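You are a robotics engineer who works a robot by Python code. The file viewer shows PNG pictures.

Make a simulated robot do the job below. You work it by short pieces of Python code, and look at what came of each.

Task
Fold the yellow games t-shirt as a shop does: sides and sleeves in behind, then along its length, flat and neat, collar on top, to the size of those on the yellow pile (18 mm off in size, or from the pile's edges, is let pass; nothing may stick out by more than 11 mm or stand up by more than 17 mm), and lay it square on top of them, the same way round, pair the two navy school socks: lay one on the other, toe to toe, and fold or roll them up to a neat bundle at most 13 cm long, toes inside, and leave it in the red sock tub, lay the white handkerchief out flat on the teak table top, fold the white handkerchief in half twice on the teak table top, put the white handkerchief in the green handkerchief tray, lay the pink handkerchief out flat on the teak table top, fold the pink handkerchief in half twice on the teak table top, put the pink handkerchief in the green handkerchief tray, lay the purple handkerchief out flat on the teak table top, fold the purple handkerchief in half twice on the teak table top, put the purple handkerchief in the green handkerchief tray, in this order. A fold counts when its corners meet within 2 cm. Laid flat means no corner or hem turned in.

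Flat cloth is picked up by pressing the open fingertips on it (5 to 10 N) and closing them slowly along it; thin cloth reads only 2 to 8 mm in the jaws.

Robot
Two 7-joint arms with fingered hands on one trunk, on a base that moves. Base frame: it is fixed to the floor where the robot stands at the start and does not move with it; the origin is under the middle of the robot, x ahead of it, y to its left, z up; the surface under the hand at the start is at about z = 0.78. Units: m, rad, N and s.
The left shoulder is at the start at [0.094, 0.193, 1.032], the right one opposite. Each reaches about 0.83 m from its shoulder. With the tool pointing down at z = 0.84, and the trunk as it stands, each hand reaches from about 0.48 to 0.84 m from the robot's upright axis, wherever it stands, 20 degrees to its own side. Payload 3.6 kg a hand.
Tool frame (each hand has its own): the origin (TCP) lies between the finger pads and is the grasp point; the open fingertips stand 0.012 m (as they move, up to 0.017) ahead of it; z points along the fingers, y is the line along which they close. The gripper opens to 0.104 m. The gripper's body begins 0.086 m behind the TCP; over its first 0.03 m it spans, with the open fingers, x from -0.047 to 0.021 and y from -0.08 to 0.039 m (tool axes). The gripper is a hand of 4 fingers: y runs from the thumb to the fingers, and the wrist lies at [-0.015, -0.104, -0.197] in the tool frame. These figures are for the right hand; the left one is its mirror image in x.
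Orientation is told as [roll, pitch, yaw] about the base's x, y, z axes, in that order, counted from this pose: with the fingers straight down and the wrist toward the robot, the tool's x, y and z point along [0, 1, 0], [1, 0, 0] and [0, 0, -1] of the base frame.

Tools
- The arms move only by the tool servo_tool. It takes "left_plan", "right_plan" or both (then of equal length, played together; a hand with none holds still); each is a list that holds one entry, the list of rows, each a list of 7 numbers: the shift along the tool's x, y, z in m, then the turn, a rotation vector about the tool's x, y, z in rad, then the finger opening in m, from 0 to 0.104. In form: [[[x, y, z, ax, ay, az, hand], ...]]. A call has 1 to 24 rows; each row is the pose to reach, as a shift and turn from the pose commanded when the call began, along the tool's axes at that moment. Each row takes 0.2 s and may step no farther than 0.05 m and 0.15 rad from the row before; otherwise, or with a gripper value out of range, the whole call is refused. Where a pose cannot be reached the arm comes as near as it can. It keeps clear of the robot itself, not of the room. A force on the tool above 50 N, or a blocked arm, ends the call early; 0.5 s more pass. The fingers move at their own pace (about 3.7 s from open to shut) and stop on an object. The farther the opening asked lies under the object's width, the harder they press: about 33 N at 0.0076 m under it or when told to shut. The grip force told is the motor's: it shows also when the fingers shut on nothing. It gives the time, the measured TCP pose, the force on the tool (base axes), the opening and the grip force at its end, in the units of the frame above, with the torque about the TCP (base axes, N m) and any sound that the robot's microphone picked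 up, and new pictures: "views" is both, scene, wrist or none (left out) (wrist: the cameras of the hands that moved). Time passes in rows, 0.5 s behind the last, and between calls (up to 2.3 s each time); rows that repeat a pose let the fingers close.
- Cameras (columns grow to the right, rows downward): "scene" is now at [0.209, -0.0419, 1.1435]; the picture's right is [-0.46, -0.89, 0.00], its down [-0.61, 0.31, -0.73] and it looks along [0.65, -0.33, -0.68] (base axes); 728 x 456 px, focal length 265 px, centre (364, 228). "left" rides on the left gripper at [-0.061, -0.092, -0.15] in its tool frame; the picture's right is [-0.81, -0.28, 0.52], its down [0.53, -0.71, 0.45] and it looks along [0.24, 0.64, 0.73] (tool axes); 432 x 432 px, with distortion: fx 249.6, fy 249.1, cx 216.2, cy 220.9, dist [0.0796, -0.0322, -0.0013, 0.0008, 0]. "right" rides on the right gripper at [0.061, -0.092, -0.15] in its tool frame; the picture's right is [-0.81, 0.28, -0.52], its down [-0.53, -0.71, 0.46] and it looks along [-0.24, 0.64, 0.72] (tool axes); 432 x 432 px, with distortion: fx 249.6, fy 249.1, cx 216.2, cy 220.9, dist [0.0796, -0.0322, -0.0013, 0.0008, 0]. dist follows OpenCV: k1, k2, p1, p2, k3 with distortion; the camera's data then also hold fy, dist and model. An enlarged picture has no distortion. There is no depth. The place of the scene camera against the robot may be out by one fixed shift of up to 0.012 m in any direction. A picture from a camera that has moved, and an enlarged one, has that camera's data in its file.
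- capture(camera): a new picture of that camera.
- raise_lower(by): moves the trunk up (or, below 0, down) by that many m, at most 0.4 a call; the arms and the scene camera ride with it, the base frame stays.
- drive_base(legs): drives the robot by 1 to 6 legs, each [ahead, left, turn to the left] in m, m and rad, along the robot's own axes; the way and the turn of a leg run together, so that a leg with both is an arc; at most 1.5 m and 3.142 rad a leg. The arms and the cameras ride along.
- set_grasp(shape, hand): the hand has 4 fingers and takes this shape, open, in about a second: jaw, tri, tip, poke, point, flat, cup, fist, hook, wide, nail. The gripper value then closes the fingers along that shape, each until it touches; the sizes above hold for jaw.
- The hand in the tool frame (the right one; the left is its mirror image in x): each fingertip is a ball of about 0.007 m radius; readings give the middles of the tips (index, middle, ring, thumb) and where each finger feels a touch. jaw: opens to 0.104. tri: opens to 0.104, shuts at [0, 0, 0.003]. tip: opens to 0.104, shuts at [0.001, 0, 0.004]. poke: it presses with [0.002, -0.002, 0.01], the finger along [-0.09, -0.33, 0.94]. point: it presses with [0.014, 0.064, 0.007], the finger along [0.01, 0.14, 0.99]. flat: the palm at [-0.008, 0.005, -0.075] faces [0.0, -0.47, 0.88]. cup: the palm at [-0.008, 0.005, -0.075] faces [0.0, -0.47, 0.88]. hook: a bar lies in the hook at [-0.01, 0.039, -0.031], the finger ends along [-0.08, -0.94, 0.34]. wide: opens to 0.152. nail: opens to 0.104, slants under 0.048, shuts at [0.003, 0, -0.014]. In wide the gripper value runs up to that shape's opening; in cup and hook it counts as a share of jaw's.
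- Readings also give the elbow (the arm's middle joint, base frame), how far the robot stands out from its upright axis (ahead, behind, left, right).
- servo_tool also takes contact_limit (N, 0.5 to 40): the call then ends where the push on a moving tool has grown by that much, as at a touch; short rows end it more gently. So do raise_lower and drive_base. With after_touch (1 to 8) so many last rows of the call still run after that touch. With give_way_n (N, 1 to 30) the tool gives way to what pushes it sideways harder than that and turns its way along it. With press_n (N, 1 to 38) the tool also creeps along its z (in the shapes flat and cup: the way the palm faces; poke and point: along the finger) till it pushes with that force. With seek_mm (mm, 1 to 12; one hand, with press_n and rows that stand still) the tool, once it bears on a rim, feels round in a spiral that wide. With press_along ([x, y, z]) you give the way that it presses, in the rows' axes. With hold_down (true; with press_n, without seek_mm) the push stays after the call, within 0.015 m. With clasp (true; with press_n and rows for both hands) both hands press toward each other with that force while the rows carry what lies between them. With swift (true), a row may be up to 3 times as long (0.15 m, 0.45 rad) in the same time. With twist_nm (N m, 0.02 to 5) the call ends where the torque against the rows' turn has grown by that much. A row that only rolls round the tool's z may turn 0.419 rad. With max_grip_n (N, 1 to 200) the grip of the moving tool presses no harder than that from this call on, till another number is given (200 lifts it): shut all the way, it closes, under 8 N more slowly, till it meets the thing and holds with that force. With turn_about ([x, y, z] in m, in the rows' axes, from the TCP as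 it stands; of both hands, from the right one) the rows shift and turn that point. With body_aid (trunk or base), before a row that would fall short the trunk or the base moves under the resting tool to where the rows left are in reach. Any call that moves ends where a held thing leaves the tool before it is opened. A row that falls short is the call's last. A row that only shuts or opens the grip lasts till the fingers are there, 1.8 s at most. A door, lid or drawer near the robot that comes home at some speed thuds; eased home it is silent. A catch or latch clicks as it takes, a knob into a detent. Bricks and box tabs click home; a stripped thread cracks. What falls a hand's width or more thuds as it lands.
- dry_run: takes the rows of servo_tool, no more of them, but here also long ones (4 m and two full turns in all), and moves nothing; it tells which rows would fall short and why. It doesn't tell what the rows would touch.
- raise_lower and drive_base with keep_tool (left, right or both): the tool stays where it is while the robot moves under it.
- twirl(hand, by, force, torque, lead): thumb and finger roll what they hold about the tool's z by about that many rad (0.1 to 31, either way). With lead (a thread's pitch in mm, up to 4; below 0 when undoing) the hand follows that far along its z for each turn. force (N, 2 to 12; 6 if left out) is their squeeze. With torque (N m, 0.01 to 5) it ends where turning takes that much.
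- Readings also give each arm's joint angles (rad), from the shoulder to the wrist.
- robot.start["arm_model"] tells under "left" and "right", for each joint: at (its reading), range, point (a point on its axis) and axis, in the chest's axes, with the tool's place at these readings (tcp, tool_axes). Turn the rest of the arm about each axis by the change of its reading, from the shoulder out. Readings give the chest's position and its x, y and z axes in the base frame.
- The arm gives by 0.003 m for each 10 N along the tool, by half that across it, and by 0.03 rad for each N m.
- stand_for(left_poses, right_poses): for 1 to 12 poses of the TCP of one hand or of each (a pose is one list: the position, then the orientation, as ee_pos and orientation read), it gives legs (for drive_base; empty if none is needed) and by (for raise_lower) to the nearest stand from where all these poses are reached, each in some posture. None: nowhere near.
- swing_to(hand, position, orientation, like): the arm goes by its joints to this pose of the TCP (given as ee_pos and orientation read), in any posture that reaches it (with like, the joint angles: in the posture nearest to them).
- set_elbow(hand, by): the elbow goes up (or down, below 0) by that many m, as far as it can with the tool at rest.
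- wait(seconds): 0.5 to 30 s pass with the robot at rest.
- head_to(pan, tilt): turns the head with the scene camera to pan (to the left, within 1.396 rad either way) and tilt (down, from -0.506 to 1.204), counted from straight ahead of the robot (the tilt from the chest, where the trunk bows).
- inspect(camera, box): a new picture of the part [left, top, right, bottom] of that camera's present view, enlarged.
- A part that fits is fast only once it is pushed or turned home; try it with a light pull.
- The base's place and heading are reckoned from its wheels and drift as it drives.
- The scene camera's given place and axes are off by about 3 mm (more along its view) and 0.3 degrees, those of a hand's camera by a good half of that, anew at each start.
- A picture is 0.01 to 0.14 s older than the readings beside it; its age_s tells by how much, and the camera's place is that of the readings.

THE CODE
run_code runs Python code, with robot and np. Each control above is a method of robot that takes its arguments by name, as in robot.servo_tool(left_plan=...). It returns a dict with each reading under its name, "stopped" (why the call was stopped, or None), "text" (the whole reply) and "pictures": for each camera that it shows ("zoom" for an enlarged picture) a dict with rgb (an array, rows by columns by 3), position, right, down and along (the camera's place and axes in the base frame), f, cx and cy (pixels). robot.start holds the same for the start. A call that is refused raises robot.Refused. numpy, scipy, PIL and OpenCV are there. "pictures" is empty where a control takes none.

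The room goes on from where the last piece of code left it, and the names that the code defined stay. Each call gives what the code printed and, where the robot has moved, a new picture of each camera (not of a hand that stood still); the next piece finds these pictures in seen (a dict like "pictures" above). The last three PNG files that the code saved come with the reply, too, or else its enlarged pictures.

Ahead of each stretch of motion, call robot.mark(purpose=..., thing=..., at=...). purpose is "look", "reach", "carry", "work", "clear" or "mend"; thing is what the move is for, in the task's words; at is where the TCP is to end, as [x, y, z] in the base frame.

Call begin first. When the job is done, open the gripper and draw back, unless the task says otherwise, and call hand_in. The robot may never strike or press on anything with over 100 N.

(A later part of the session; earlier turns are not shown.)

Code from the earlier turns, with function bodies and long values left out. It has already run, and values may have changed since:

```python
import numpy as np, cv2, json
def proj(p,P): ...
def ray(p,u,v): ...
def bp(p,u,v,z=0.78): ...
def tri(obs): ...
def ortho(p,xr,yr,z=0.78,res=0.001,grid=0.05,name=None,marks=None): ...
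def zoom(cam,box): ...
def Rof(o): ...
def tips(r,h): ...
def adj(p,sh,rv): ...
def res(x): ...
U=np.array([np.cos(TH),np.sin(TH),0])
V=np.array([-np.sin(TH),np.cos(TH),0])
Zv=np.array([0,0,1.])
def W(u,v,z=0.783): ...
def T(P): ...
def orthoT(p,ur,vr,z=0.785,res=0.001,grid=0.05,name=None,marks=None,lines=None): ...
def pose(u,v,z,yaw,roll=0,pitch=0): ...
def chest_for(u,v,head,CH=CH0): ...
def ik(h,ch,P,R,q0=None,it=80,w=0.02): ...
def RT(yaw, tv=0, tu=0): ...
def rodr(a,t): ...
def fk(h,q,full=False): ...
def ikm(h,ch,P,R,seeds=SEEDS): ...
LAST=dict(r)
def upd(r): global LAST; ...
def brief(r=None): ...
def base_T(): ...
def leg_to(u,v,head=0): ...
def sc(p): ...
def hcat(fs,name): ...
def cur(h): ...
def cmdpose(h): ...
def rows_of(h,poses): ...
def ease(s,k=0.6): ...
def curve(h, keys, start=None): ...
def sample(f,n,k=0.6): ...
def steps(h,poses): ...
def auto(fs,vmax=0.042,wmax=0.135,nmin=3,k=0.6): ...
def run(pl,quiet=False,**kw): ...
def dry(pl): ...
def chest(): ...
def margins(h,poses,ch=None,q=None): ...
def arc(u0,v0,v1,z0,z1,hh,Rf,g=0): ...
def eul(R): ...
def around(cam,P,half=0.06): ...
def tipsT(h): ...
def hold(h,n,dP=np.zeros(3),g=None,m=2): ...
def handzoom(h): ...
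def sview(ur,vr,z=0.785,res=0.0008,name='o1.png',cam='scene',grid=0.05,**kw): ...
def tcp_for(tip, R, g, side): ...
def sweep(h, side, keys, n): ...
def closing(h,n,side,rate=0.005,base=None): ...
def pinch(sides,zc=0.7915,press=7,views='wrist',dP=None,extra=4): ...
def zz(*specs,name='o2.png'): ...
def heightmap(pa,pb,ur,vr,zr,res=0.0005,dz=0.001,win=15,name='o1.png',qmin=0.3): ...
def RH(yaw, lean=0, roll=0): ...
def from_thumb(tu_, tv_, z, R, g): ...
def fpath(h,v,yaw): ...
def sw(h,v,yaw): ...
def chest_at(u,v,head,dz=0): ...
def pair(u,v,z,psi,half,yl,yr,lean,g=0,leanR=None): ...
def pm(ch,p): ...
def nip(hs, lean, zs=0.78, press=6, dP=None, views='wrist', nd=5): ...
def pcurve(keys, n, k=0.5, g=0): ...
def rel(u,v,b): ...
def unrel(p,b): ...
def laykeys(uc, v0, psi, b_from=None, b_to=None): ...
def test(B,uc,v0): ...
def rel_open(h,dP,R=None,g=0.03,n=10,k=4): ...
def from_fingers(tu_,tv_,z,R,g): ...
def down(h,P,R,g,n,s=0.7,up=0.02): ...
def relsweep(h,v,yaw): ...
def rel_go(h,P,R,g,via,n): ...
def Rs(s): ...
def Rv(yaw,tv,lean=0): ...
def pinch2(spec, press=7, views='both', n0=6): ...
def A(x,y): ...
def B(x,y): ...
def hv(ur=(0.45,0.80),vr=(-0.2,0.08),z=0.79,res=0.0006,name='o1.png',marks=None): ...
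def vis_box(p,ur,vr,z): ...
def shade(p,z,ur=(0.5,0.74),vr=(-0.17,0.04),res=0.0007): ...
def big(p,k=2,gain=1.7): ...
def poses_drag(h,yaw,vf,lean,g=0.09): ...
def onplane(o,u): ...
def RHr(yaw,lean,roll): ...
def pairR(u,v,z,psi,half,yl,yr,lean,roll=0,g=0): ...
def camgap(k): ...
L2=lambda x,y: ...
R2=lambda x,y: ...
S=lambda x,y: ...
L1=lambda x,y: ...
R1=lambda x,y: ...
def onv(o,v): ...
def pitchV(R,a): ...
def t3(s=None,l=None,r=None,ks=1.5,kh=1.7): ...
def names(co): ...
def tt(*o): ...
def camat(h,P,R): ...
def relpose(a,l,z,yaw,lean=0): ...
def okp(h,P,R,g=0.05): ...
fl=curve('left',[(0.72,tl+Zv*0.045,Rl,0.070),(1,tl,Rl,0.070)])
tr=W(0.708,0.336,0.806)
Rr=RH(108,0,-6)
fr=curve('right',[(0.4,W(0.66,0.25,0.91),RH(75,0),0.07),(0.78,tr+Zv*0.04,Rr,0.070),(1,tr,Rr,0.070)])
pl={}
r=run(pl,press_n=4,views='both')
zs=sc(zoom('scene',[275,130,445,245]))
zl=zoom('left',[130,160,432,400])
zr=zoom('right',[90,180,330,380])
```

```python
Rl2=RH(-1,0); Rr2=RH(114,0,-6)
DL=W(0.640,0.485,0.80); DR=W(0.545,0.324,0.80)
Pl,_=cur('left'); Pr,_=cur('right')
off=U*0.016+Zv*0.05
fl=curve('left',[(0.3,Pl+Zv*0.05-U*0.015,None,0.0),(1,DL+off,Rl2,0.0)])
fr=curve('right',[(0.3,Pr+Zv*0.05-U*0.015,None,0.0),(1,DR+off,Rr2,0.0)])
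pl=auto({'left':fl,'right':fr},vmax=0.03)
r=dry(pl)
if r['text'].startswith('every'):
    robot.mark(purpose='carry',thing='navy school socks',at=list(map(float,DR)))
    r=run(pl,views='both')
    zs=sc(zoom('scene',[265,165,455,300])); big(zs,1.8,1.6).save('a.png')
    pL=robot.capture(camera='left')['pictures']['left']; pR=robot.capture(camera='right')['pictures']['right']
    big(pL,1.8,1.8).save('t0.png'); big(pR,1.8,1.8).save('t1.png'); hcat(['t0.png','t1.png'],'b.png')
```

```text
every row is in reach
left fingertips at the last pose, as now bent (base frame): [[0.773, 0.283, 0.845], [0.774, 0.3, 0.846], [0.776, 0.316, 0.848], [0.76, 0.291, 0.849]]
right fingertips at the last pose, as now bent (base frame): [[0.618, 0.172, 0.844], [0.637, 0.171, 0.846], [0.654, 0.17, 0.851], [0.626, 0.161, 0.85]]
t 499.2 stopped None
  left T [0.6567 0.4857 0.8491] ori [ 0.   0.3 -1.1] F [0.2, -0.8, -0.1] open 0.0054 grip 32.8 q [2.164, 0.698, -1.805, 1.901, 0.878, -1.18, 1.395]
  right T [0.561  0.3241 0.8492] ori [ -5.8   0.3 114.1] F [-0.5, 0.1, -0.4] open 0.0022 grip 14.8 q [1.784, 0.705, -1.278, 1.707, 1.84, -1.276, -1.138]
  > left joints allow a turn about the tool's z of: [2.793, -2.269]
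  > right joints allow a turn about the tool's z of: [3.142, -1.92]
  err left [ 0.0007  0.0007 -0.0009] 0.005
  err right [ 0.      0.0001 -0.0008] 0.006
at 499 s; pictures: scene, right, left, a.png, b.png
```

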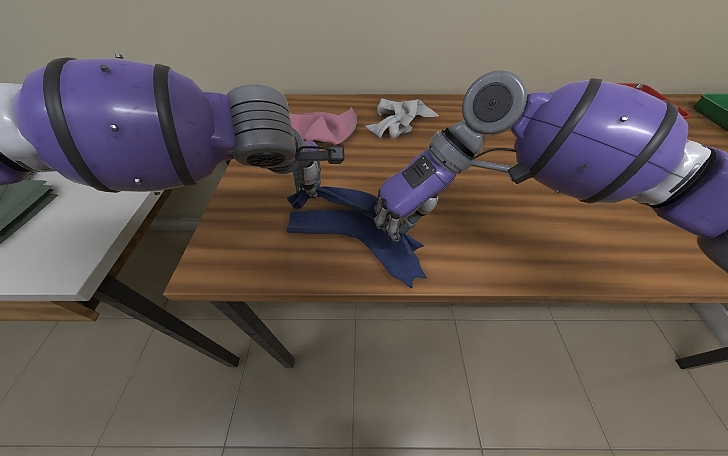

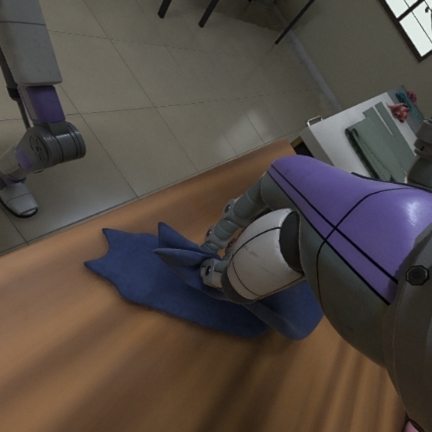

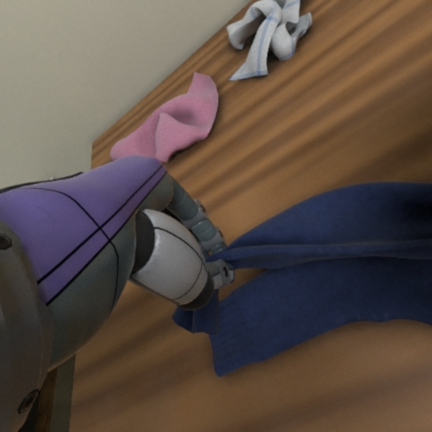

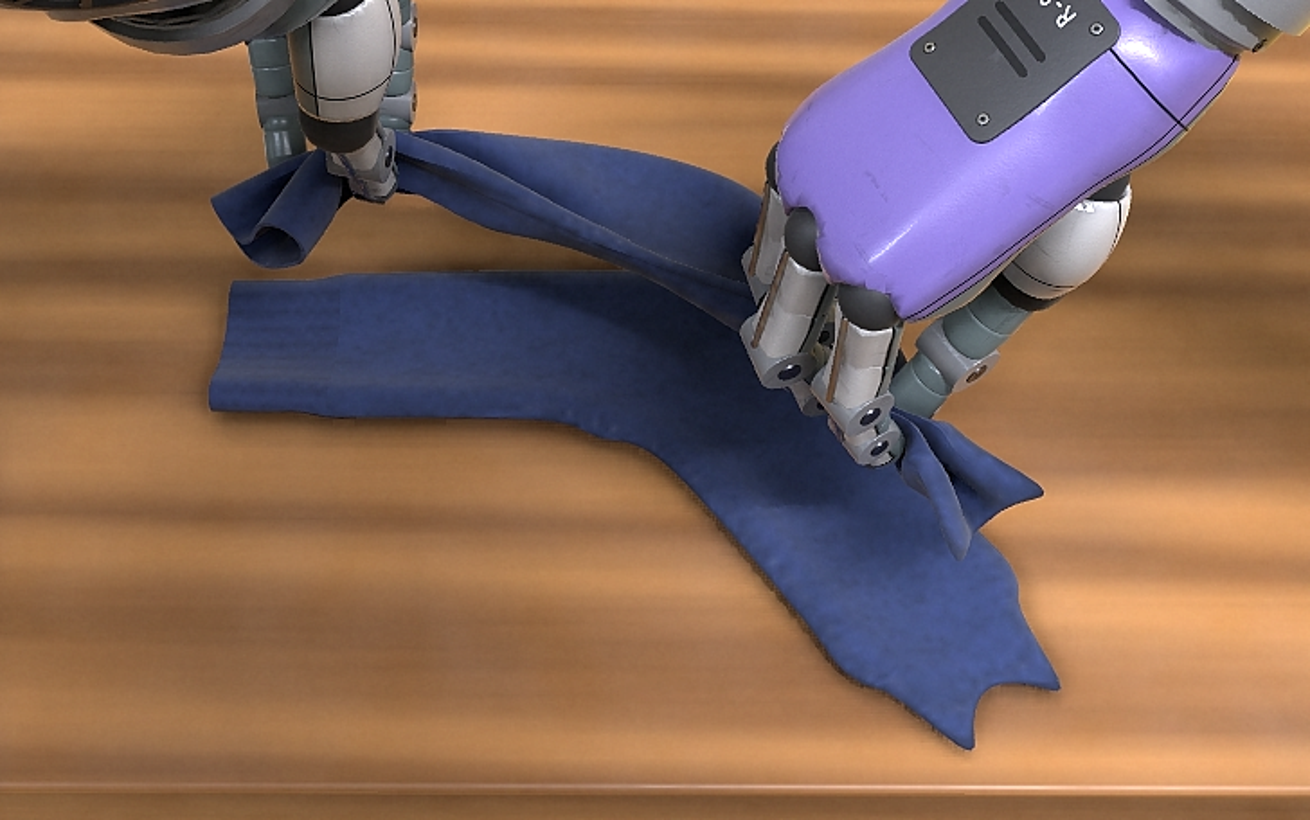

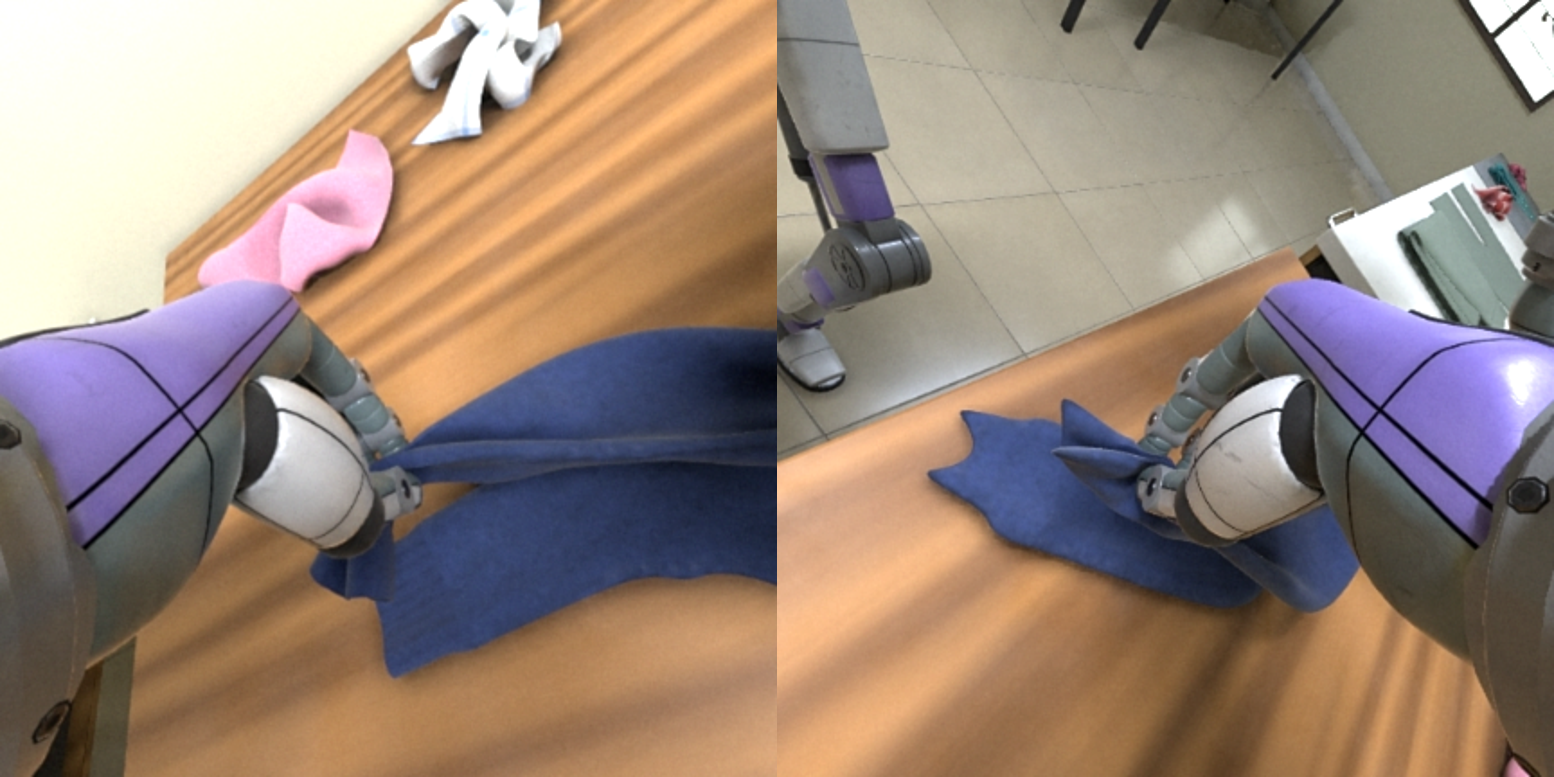

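```python
DL=W(0.640,0.485,0.803); DR=W(0.545,0.324,0.8045)
pl={'left':sample(curve('left',[(0.6,DL+Zv*0.016+U*0.002,Rl2,0.0),(1,DL,Rl2,0.0)]),5),'right':sample(curve('right',[(0.6,DR+Zv*0.016+U*0.002,Rr2,0.0),(1,DR,Rr2,0.0)]),5)}
for h,D,R_ in (('left',DL,Rl2),('right',DR,Rr2)):
    for i,g in enumerate(np.linspace(0.013,0.064,10)): pl[h].append((D+Zv*0.0003*i,R_,g))
robot.mark(purpose='carry',thing='navy school socks',at=list(map(float,DR)))
r=run(pl,views='both')
zs=sc(zoom('scene',[265,165,455,300])); big(zs,1.8,1.6).save('a.png')
pL=robot.capture(camera='left')['pictures']['left']; pR=robot.capture(camera='right')['pictures']['right']
big(pL,1.8,1.8).save('t0.png'); big(pR,1.8,1.8).save('t1.png'); hcat(['t0.png','t1.png'],'b.png')
```

```text
t 504.7 stopped None
  left T [0.6402 0.4847 0.805 ] ori [ 0.  -0.1 -1.1] F [0.5, -0.1, 0.2] open 0.0631 grip 0.0 q [2.086, 0.7, -1.854, 1.936, 0.744, -1.159, 1.492]
  right T [0.5447 0.3238 0.8062] ori [-6.000e+00 -1.000e-01  1.141e+02] F [-0.8, -0.4, -0.1] open 0.0613 grip 0.1 q [1.693, 0.728, -1.297, 1.745, 1.78, -1.203, -1.164]
  > left joints allow a turn about the tool's z of: [0.698, -2.094]
  > right joints allow a turn about the tool's z of: [2.443, -1.92]
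  err left [ 0.0002 -0.0003 -0.0007] 0.002
  err right [-0.0003 -0.0002 -0.001 ] 0.003
at 505 s; pictures: scene, right, left, a.png, b.png
```

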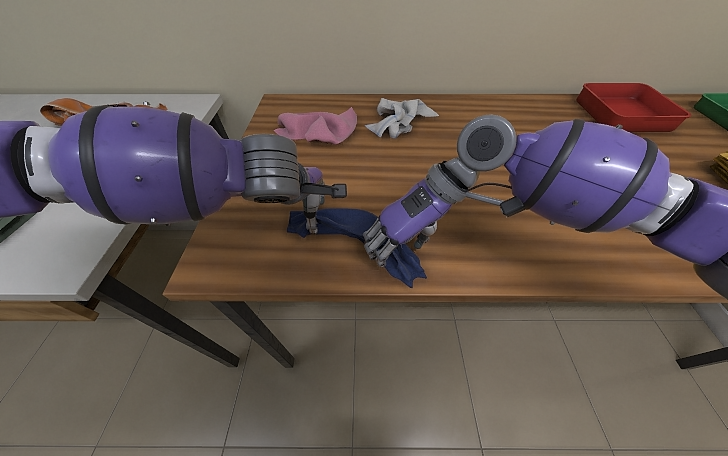

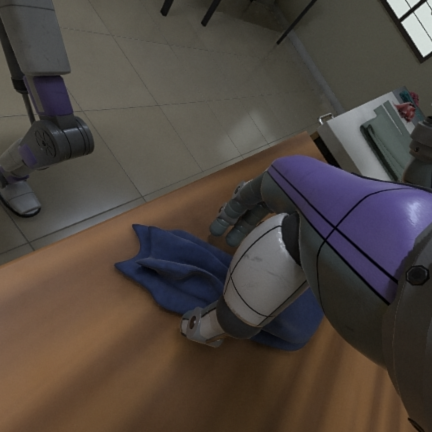

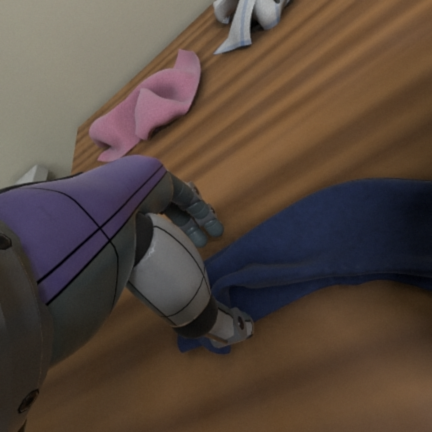

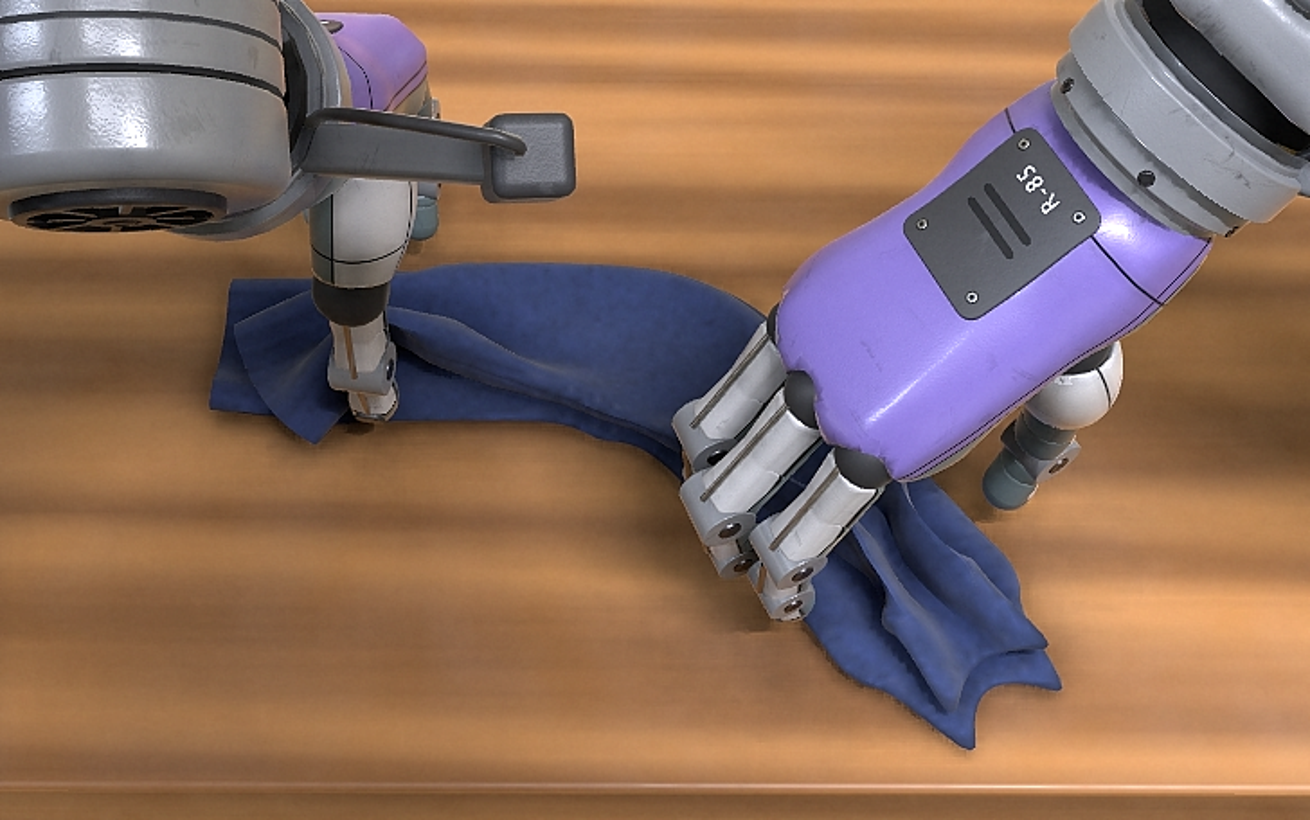

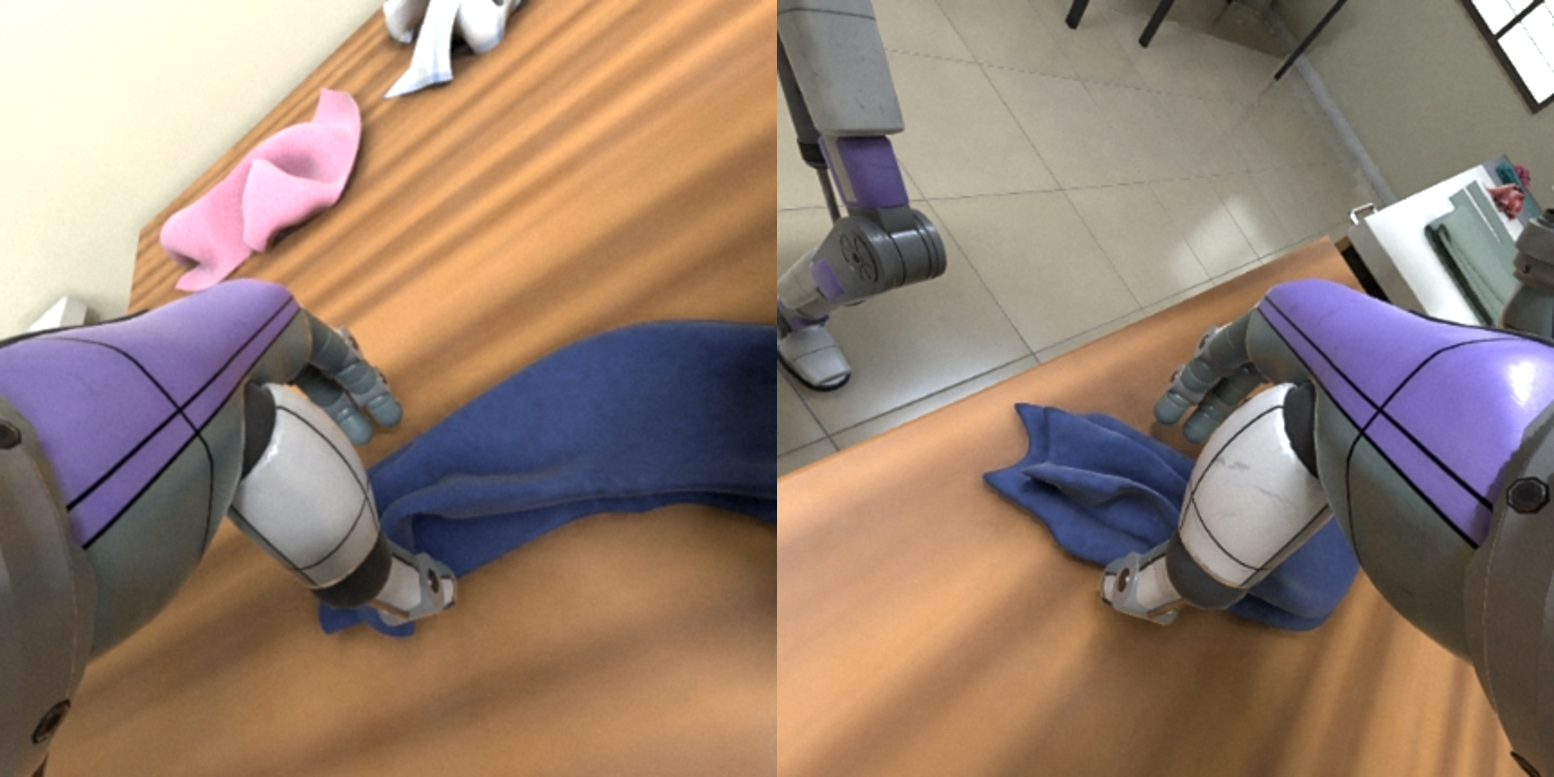

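```python
for yw in (34,45,55,65):
    for ln in (30,42,54):
        P_,R_=W(0.470,0.274,0.787),RH(yw,ln); print(yw,ln,okp('right',P_,R_),[margins('right',[(P_,R_,0)],ch=chest_at(ub,0.387,0))[0] for ub in (0.087,0.04,0.0)],end=' | ')
    print()
for (u_,v_,z_,yw,ln) in [(0.60,0.39,0.815,57,-30),(0.60,0.39,0.815,57,-40),(0.61,0.50,0.83,80,-30),(0.61,0.50,0.83,65,-30),(0.555,0.33,0.80,50,45)]:
    P_,R_=W(u_,v_,z_),RH(yw,ln); print(u_,v_,yw,ln,okp('right',P_,R_),[margins('right',[(P_,R_,0)],ch=chest_at(ub,0.387,0))[0] for ub in (0.087,0.04,0.0)])
for (u_,v_,z_,yw,ln) in [(0.61,0.51,0.79,-90,20),(0.56,0.35,0.83,-115,-25),(0.56,0.35,0.83,-100,-25)]:
    P_,R_=W(u_,v_,z_),RH(yw,ln); print('L',u_,v_,yw,ln,okp('left',P_,R_),[margins('left',[(P_,R_,0)],ch=chest_at(ub,0.387,0))[0] for ub in (0.087,0.04,0.0)])
zs=sview((0.44,0.70),(0.24,0.58),z=0.785,res=0.0005,grid=0.02,name='a.png')
pR=robot.capture(camera='right')['pictures']['right']; orthoT(pR,(0.44,0.70),(0.24,0.58),z=0.783,res=0.0005,grid=0.02,name='b.png'); hcat(['a.png','b.png'],'o1.png')
```

```text
34 30 True [0.05, 0.16, 0.27] | 34 42 True [0.15, 0.24, 0.34] | 34 54 True [0.29, 0.37, 0.46] | 
45 30 True [0.12, 0.25, 0.37] | 45 42 True [0.23, 0.34, 0.44] | 45 54 True [0.37, 0.46, 0.57] | 
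55 30 True [0.21, 0.35, 0.47] | 55 42 True [0.32, 0.44, 0.56] | 55 54 True [0.45, 0.57, 0.68] | 
65 30 True [0.31, 0.45, 0.59] | 65 42 True [0.42, 0.55, 0.69] | 65 54 True [0.56, 0.69, 0.74] | 
0.6 0.39 57 -30 True [0.58, 0.58, 0.45]
0.6 0.39 57 -40 True [0.47, 0.41, 0.11]
0.61 0.5 80 -30 False [0.28, 0.1, -0.067]
0.61 0.5 65 -30 False [0.3, 0.12, -0.064]
0.555 0.33 50 45 True [0.44, 0.59, 0.74]
L 0.61 0.51 -90 20 True [0.57, 0.61, 0.65]
L 0.56 0.35 -115 -25 True [0.63, 0.56, 0.48]
L 0.56 0.35 -100 -25 True [0.65, 0.58, 0.49]
at 505 s; pictures: scene, o1.png
```

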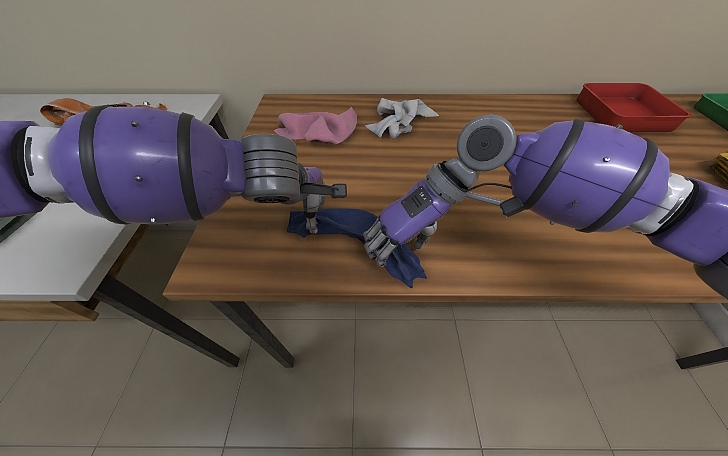

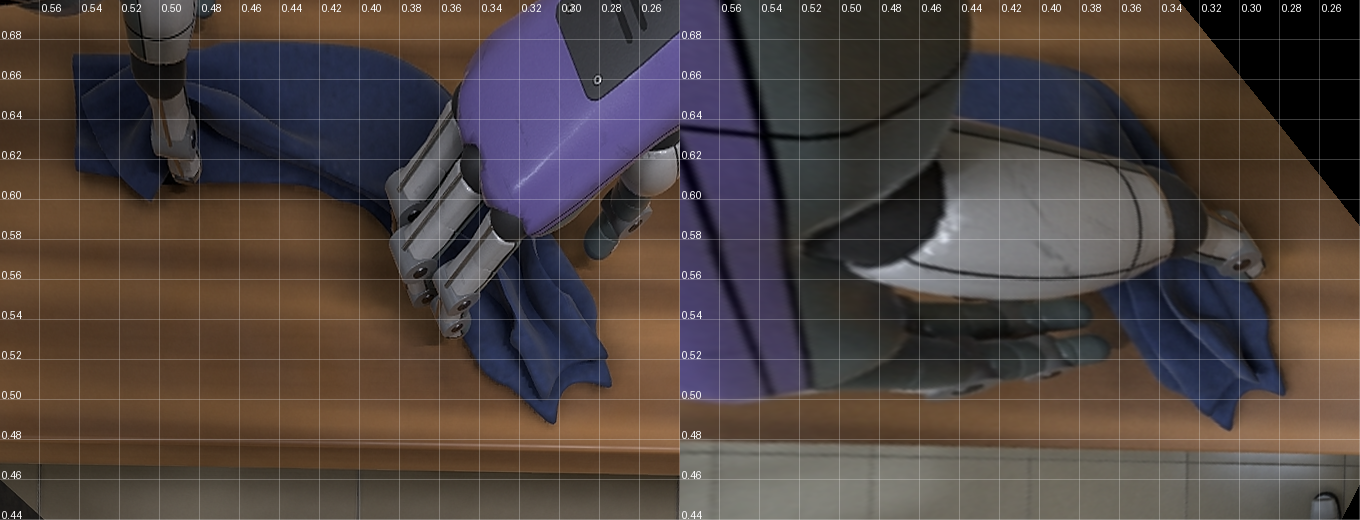

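```python
gR=0.046; Rr=RH(40,-10); gL=0.022; Rl=RH(-80,32)
Pr,Rr_=cur('right'); Pl,Rl_=cur('left')
tr=from_fingers(0.529,0.308,0.7915,Rr,gR); tl=from_thumb(0.643,0.512,0.7915,Rl,gL)
fr=curve('right',[(0.18,Pr+Zv*0.022,Rr_,0.06),(0.8,tr+Zv*0.028,Rr,gR),(1,tr,Rr,gR)])
fl=curve('left',[(0.18,Pl+Zv*0.022,Rl_,0.06),(0.8,tl+Zv*0.028,Rl,gL),(1,tl,Rl,gL)])
pl=auto({'left':fl,'right':fr},wmax=0.145,k=0.4)
print(len(pl['left'])); r=dry(pl)
if r['text'].startswith('every'):
    robot.mark(purpose='reach',thing='navy school socks',at=list(map(float,tr)))
    r=run(pl,views='both')
    print(np.round(tipsT('left'),4),np.round(tipsT('right'),4))
    zs=sc(zoom('scene',[265,165,455,300])); big(zs,1.8,1.6).save('a.png')
```

```text
21
every row is in reach
left fingertips at the last pose, as now bent (base frame): [[0.746, 0.274, 0.821], [0.763, 0.271, 0.822], [0.78, 0.27, 0.825], [0.759, 0.34, 0.781]]
right fingertips at the last pose, as now bent (base frame): [[0.599, 0.163, 0.79], [0.605, 0.147, 0.79], [0.613, 0.133, 0.794], [0.531, 0.126, 0.804]]
t 509.4 stopped None
  left T [0.645  0.4991 0.8047] ori [  0.1 -32.  -79.9] F [0.2, -0.2, 0.6] open 0.0233 grip 0.0 q [2.143, 0.771, -2.267, 1.34, 0.311, 0.813, 0.988]
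  right T [0.5071 0.29   0.8013] ori [ 0.   9.9 39.8] F [-0.8, -0.2, 1.0] open 0.0456 grip 0.0 q [1.672, 0.908, -1.388, 2.238, 0.96, -1.21, 0.642]
  > left joints allow a turn about the tool's z of: [6.283, -3.84]
  > right joints allow a turn about the tool's z of: [2.094, -3.665]
  err left [-0.0003  0.0004  0.0007] 0.003
  err right [0.0002 0.0006 0.0011] 0.004
[[0.6421 0.4808 0.8105]
 [0.6584 0.4839 0.8107]
 [0.675  0.488  0.8135]
 [0.6429 0.5128 0.7922]] [[0.5253 0.3134 0.792 ]
 [0.536  0.3004 0.7926]
 [0.5483 0.2882 0.7954]
 [0.4837 0.2701 0.8033]]
at 509 s; pictures: scene, right, left, a.png
```

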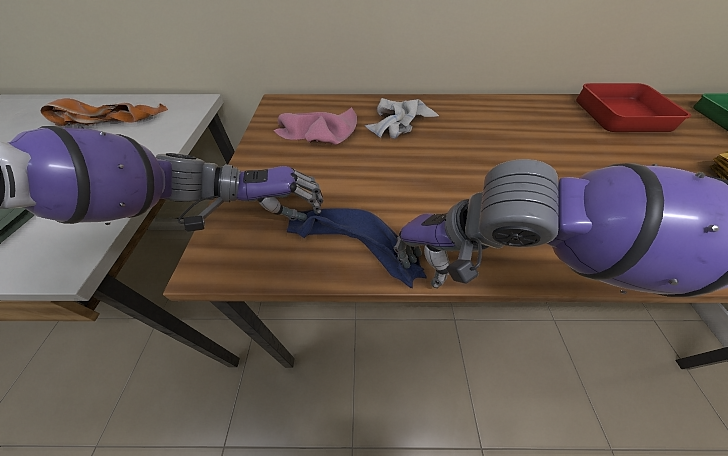

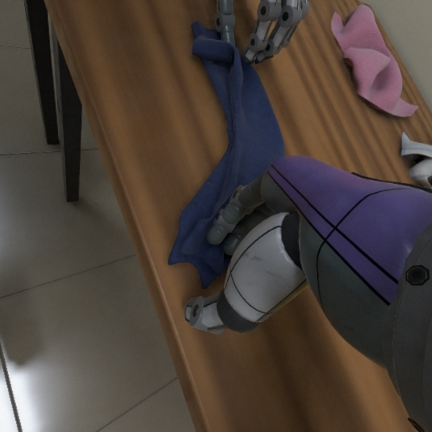

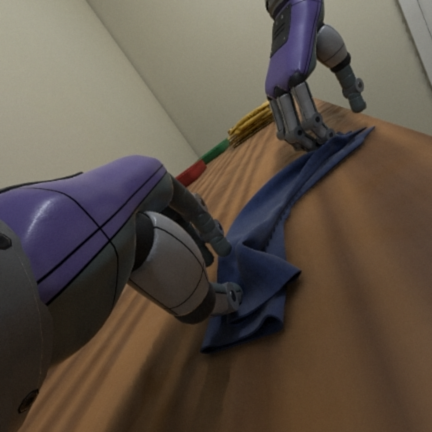

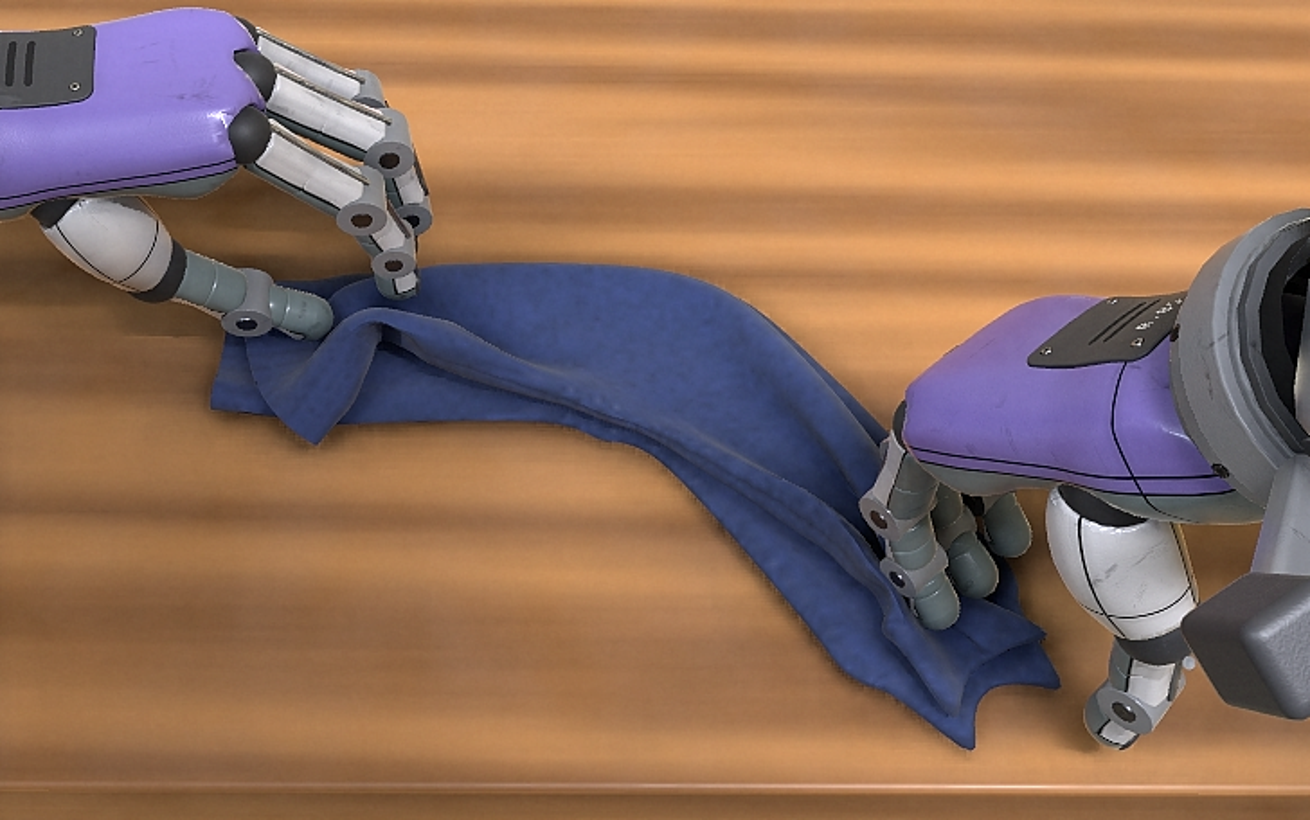

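```python
sl=-0.050*U-0.026*V
tipR=W(0.529,0.308,0.7900); tipL=W(0.643,0.512,0.7897)
pl={'left':[],'right':[]}
N=16
for i in range(N):
    s=np.clip((i)/8,0,1); s=s*s*(3-2*s); q=np.clip((i-4)/(N-5),0,1); q=0.5*q+0.5*q*q*(3-2*q)
    R_=RH(40-2*q,-10+62*q)
    pl['right'].append((tcp_for(tipR+sl*s+Zv*0.0004*q,R_,gR,1),R_,gR)); pl['left'].append((tcp_for(tipL+sl*s,Rl,gL,-1),Rl,gL))
print(steps('right',pl['right'])); r=dry(pl)
if r['text'].startswith('every'):
    robot.mark(purpose='work',thing='navy school socks',at=list(map(float,pl['right'][-1][0])))
    r=run(pl,views='both')
    print(np.round(tipsT('left'),4),np.round(tipsT('right'),4))
    zs=sc(zoom('scene',[265,185,455,320])); big(zs,1.8,1.6).save('a.png')
    zr=zoom('right',[120,180,300,360]); zl=zoom('left',[240,80,400,240]); big(zl,1.8,1.8).save('t0.png'); big(zr,1.8,1.8).save('t1.png'); hcat(['t0.png','t1.png'],'b.png')
```

```text
(np.float64(0.010972674895498852), np.float64(0.12282690469650154))
every row is in reach
left fingertips at the last pose, as now bent (base frame): [[0.693, 0.279, 0.808], [0.71, 0.277, 0.808], [0.727, 0.276, 0.811], [0.702, 0.31, 0.79]]
right fingertips at the last pose, as now bent (base frame): [[0.535, 0.148, 0.789], [0.542, 0.132, 0.789], [0.546, 0.115, 0.793], [0.502, 0.128, 0.742]]
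t 513.6 stopped None
  left T [0.5957 0.4726 0.8035] ori [  0.2 -32.1 -79.9] F [1.2, -0.5, 3.7] open 0.025 grip 0.0 q [2.126, 0.88, -2.201, 1.614, 0.244, 0.611, 0.97]
  right T [0.4627 0.2687 0.7682] ori [  0.1 -52.3  38. ] F [-1.0, -0.6, 0.9] open 0.0463 grip 0.1 q [0.625, 1.204, -1.152, 2.152, -1.826, -0.665, 2.473]
  > left joints allow a turn about the tool's z of: [4.538, -3.491]
  > right joints allow a turn about the tool's z of: [1.92, -1.047]
  err left [ 0.0003 -0.0002  0.0013] 0.004
  err right [ 0.0004 -0.0002 -0.0007] 0.006
[[0.5927 0.4542 0.8093]
 [0.609  0.4574 0.8096]
 [0.6257 0.4615 0.8123]
 [0.5923 0.4873 0.7908]] [[0.4748 0.287  0.7899]
 [0.4859 0.2734 0.7896]
 [0.4951 0.2588 0.7923]
 [0.4502 0.2585 0.742 ]]
at 514 s; pictures: scene, right, left, a.png, b.png
```

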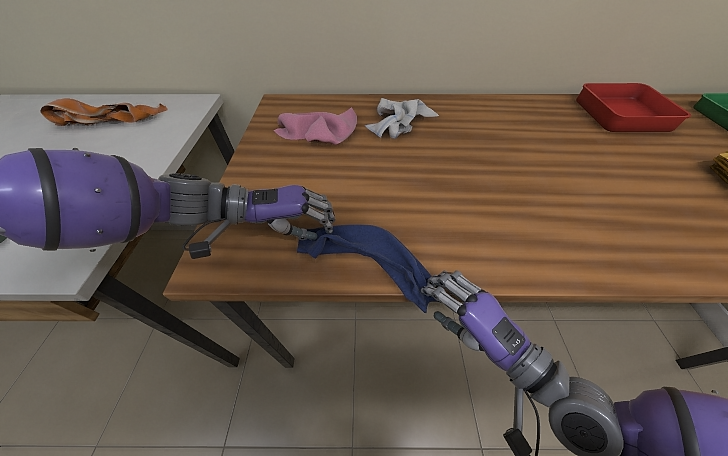

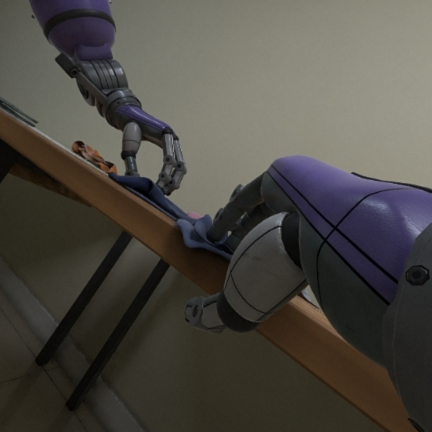

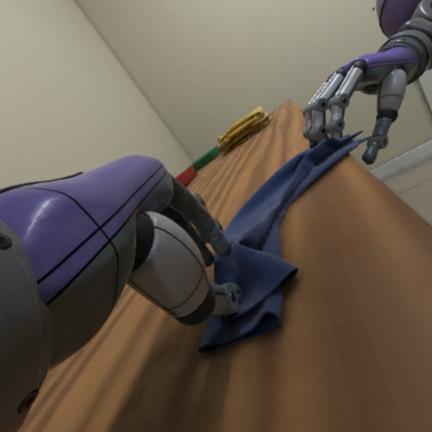

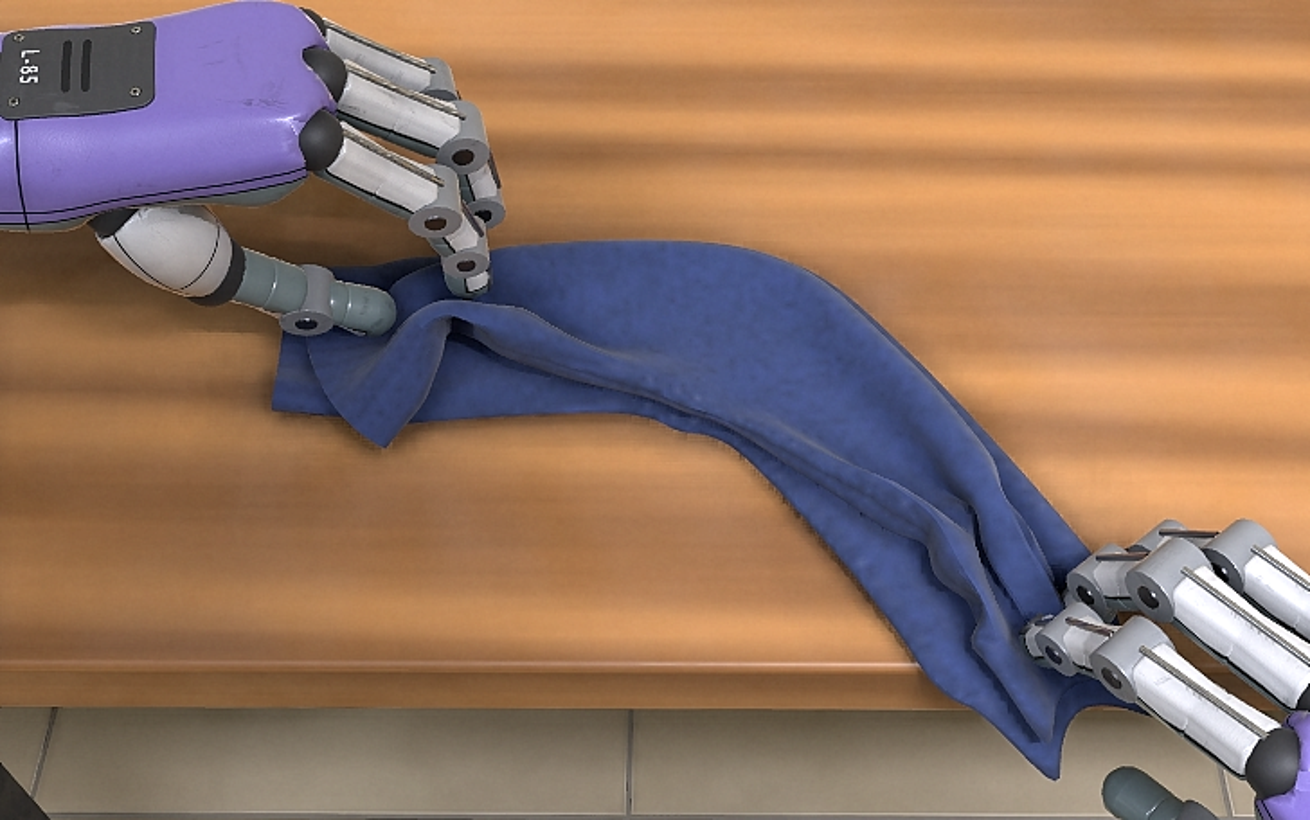

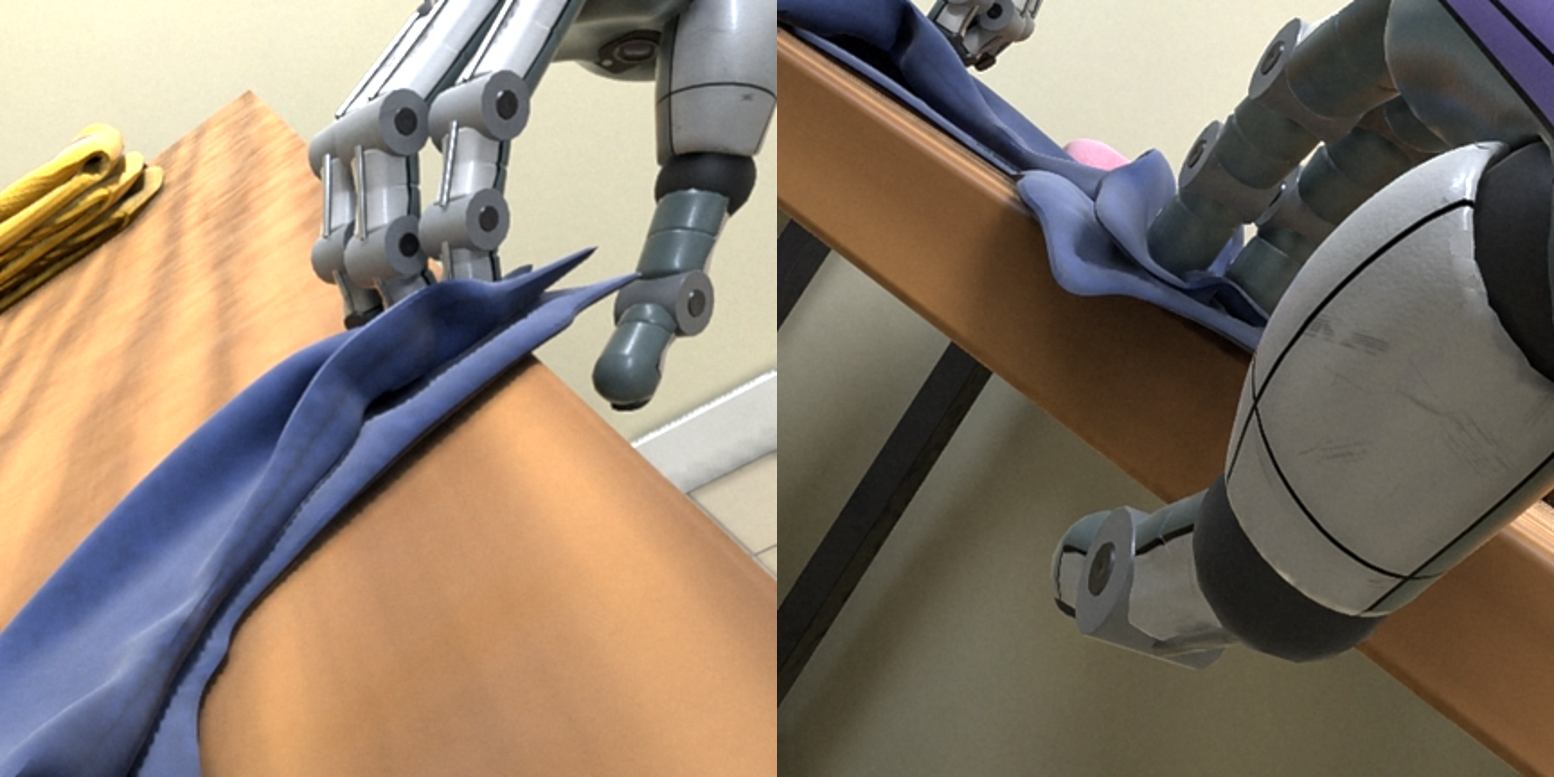

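```python
R_=RH(38,52); tip=tipR+sl+Zv*0.0004
rows=[]
for i in range(10):
    g=gR-0.006*(i+1); s=min(1,(i+1)/5)
    rows.append((tcp_for(tip-U*0.007*s+Zv*0.0015*max(0,min(1,(i-4)/2)),R_,max(g,0.002),1),R_,g if g>0.0125 else 0.0))
robot.mark(purpose='reach',thing='navy school socks',at=list(map(float,rows[-1][0])))
r=run({'right':rows},views='both')
print(np.round(tipsT('right'),4))
zs=sc(zoom('scene',[265,185,455,320])); big(zs,1.8,1.6).save('a.png')
zr=zoom('right',[120,180,300,360]); zl=zoom('left',[240,80,400,240]); big(zl,1.8,1.8).save('t0.png'); big(zr,1.8,1.8).save('t1.png'); hcat(['t0.png','t1.png'],'b.png')
sview((0.42,0.68),(0.22,0.56),z=0.786,res=0.0004,grid=0.02,name='o1.png');
```

```text
t 516.1 stopped None
  left T [0.5955 0.4728 0.8037] ori [  0.2 -32.  -79.9] F [0.9, -0.5, 4.1] open 0.0233 grip 0.1 q [2.126, 0.88, -2.201, 1.614, 0.243, 0.611, 0.97]
  right T [0.4661 0.2774 0.7889] ori [ -0.1 -51.7  38.2] F [-0.7, -0.1, 1.9] open 0.0 grip 33.0 q [0.627, 1.22, -1.115, 2.232, -1.705, -0.618, 2.363]
  > right_touch: [-, -, -, [-0.0049, -0.0062, 0.0096]]
  > right joints allow a turn about the tool's z of: [1.571, -0.873]
  err right [0.0001 0.0001 0.0011] 0.006
[[0.4678 0.2864 0.7893]
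 [0.4785 0.2728 0.7889]
 [0.4838 0.2556 0.7881]
 [0.4645 0.2756 0.7779]]
at 517 s; pictures: scene, right, a.png, b.png, o1.png
```

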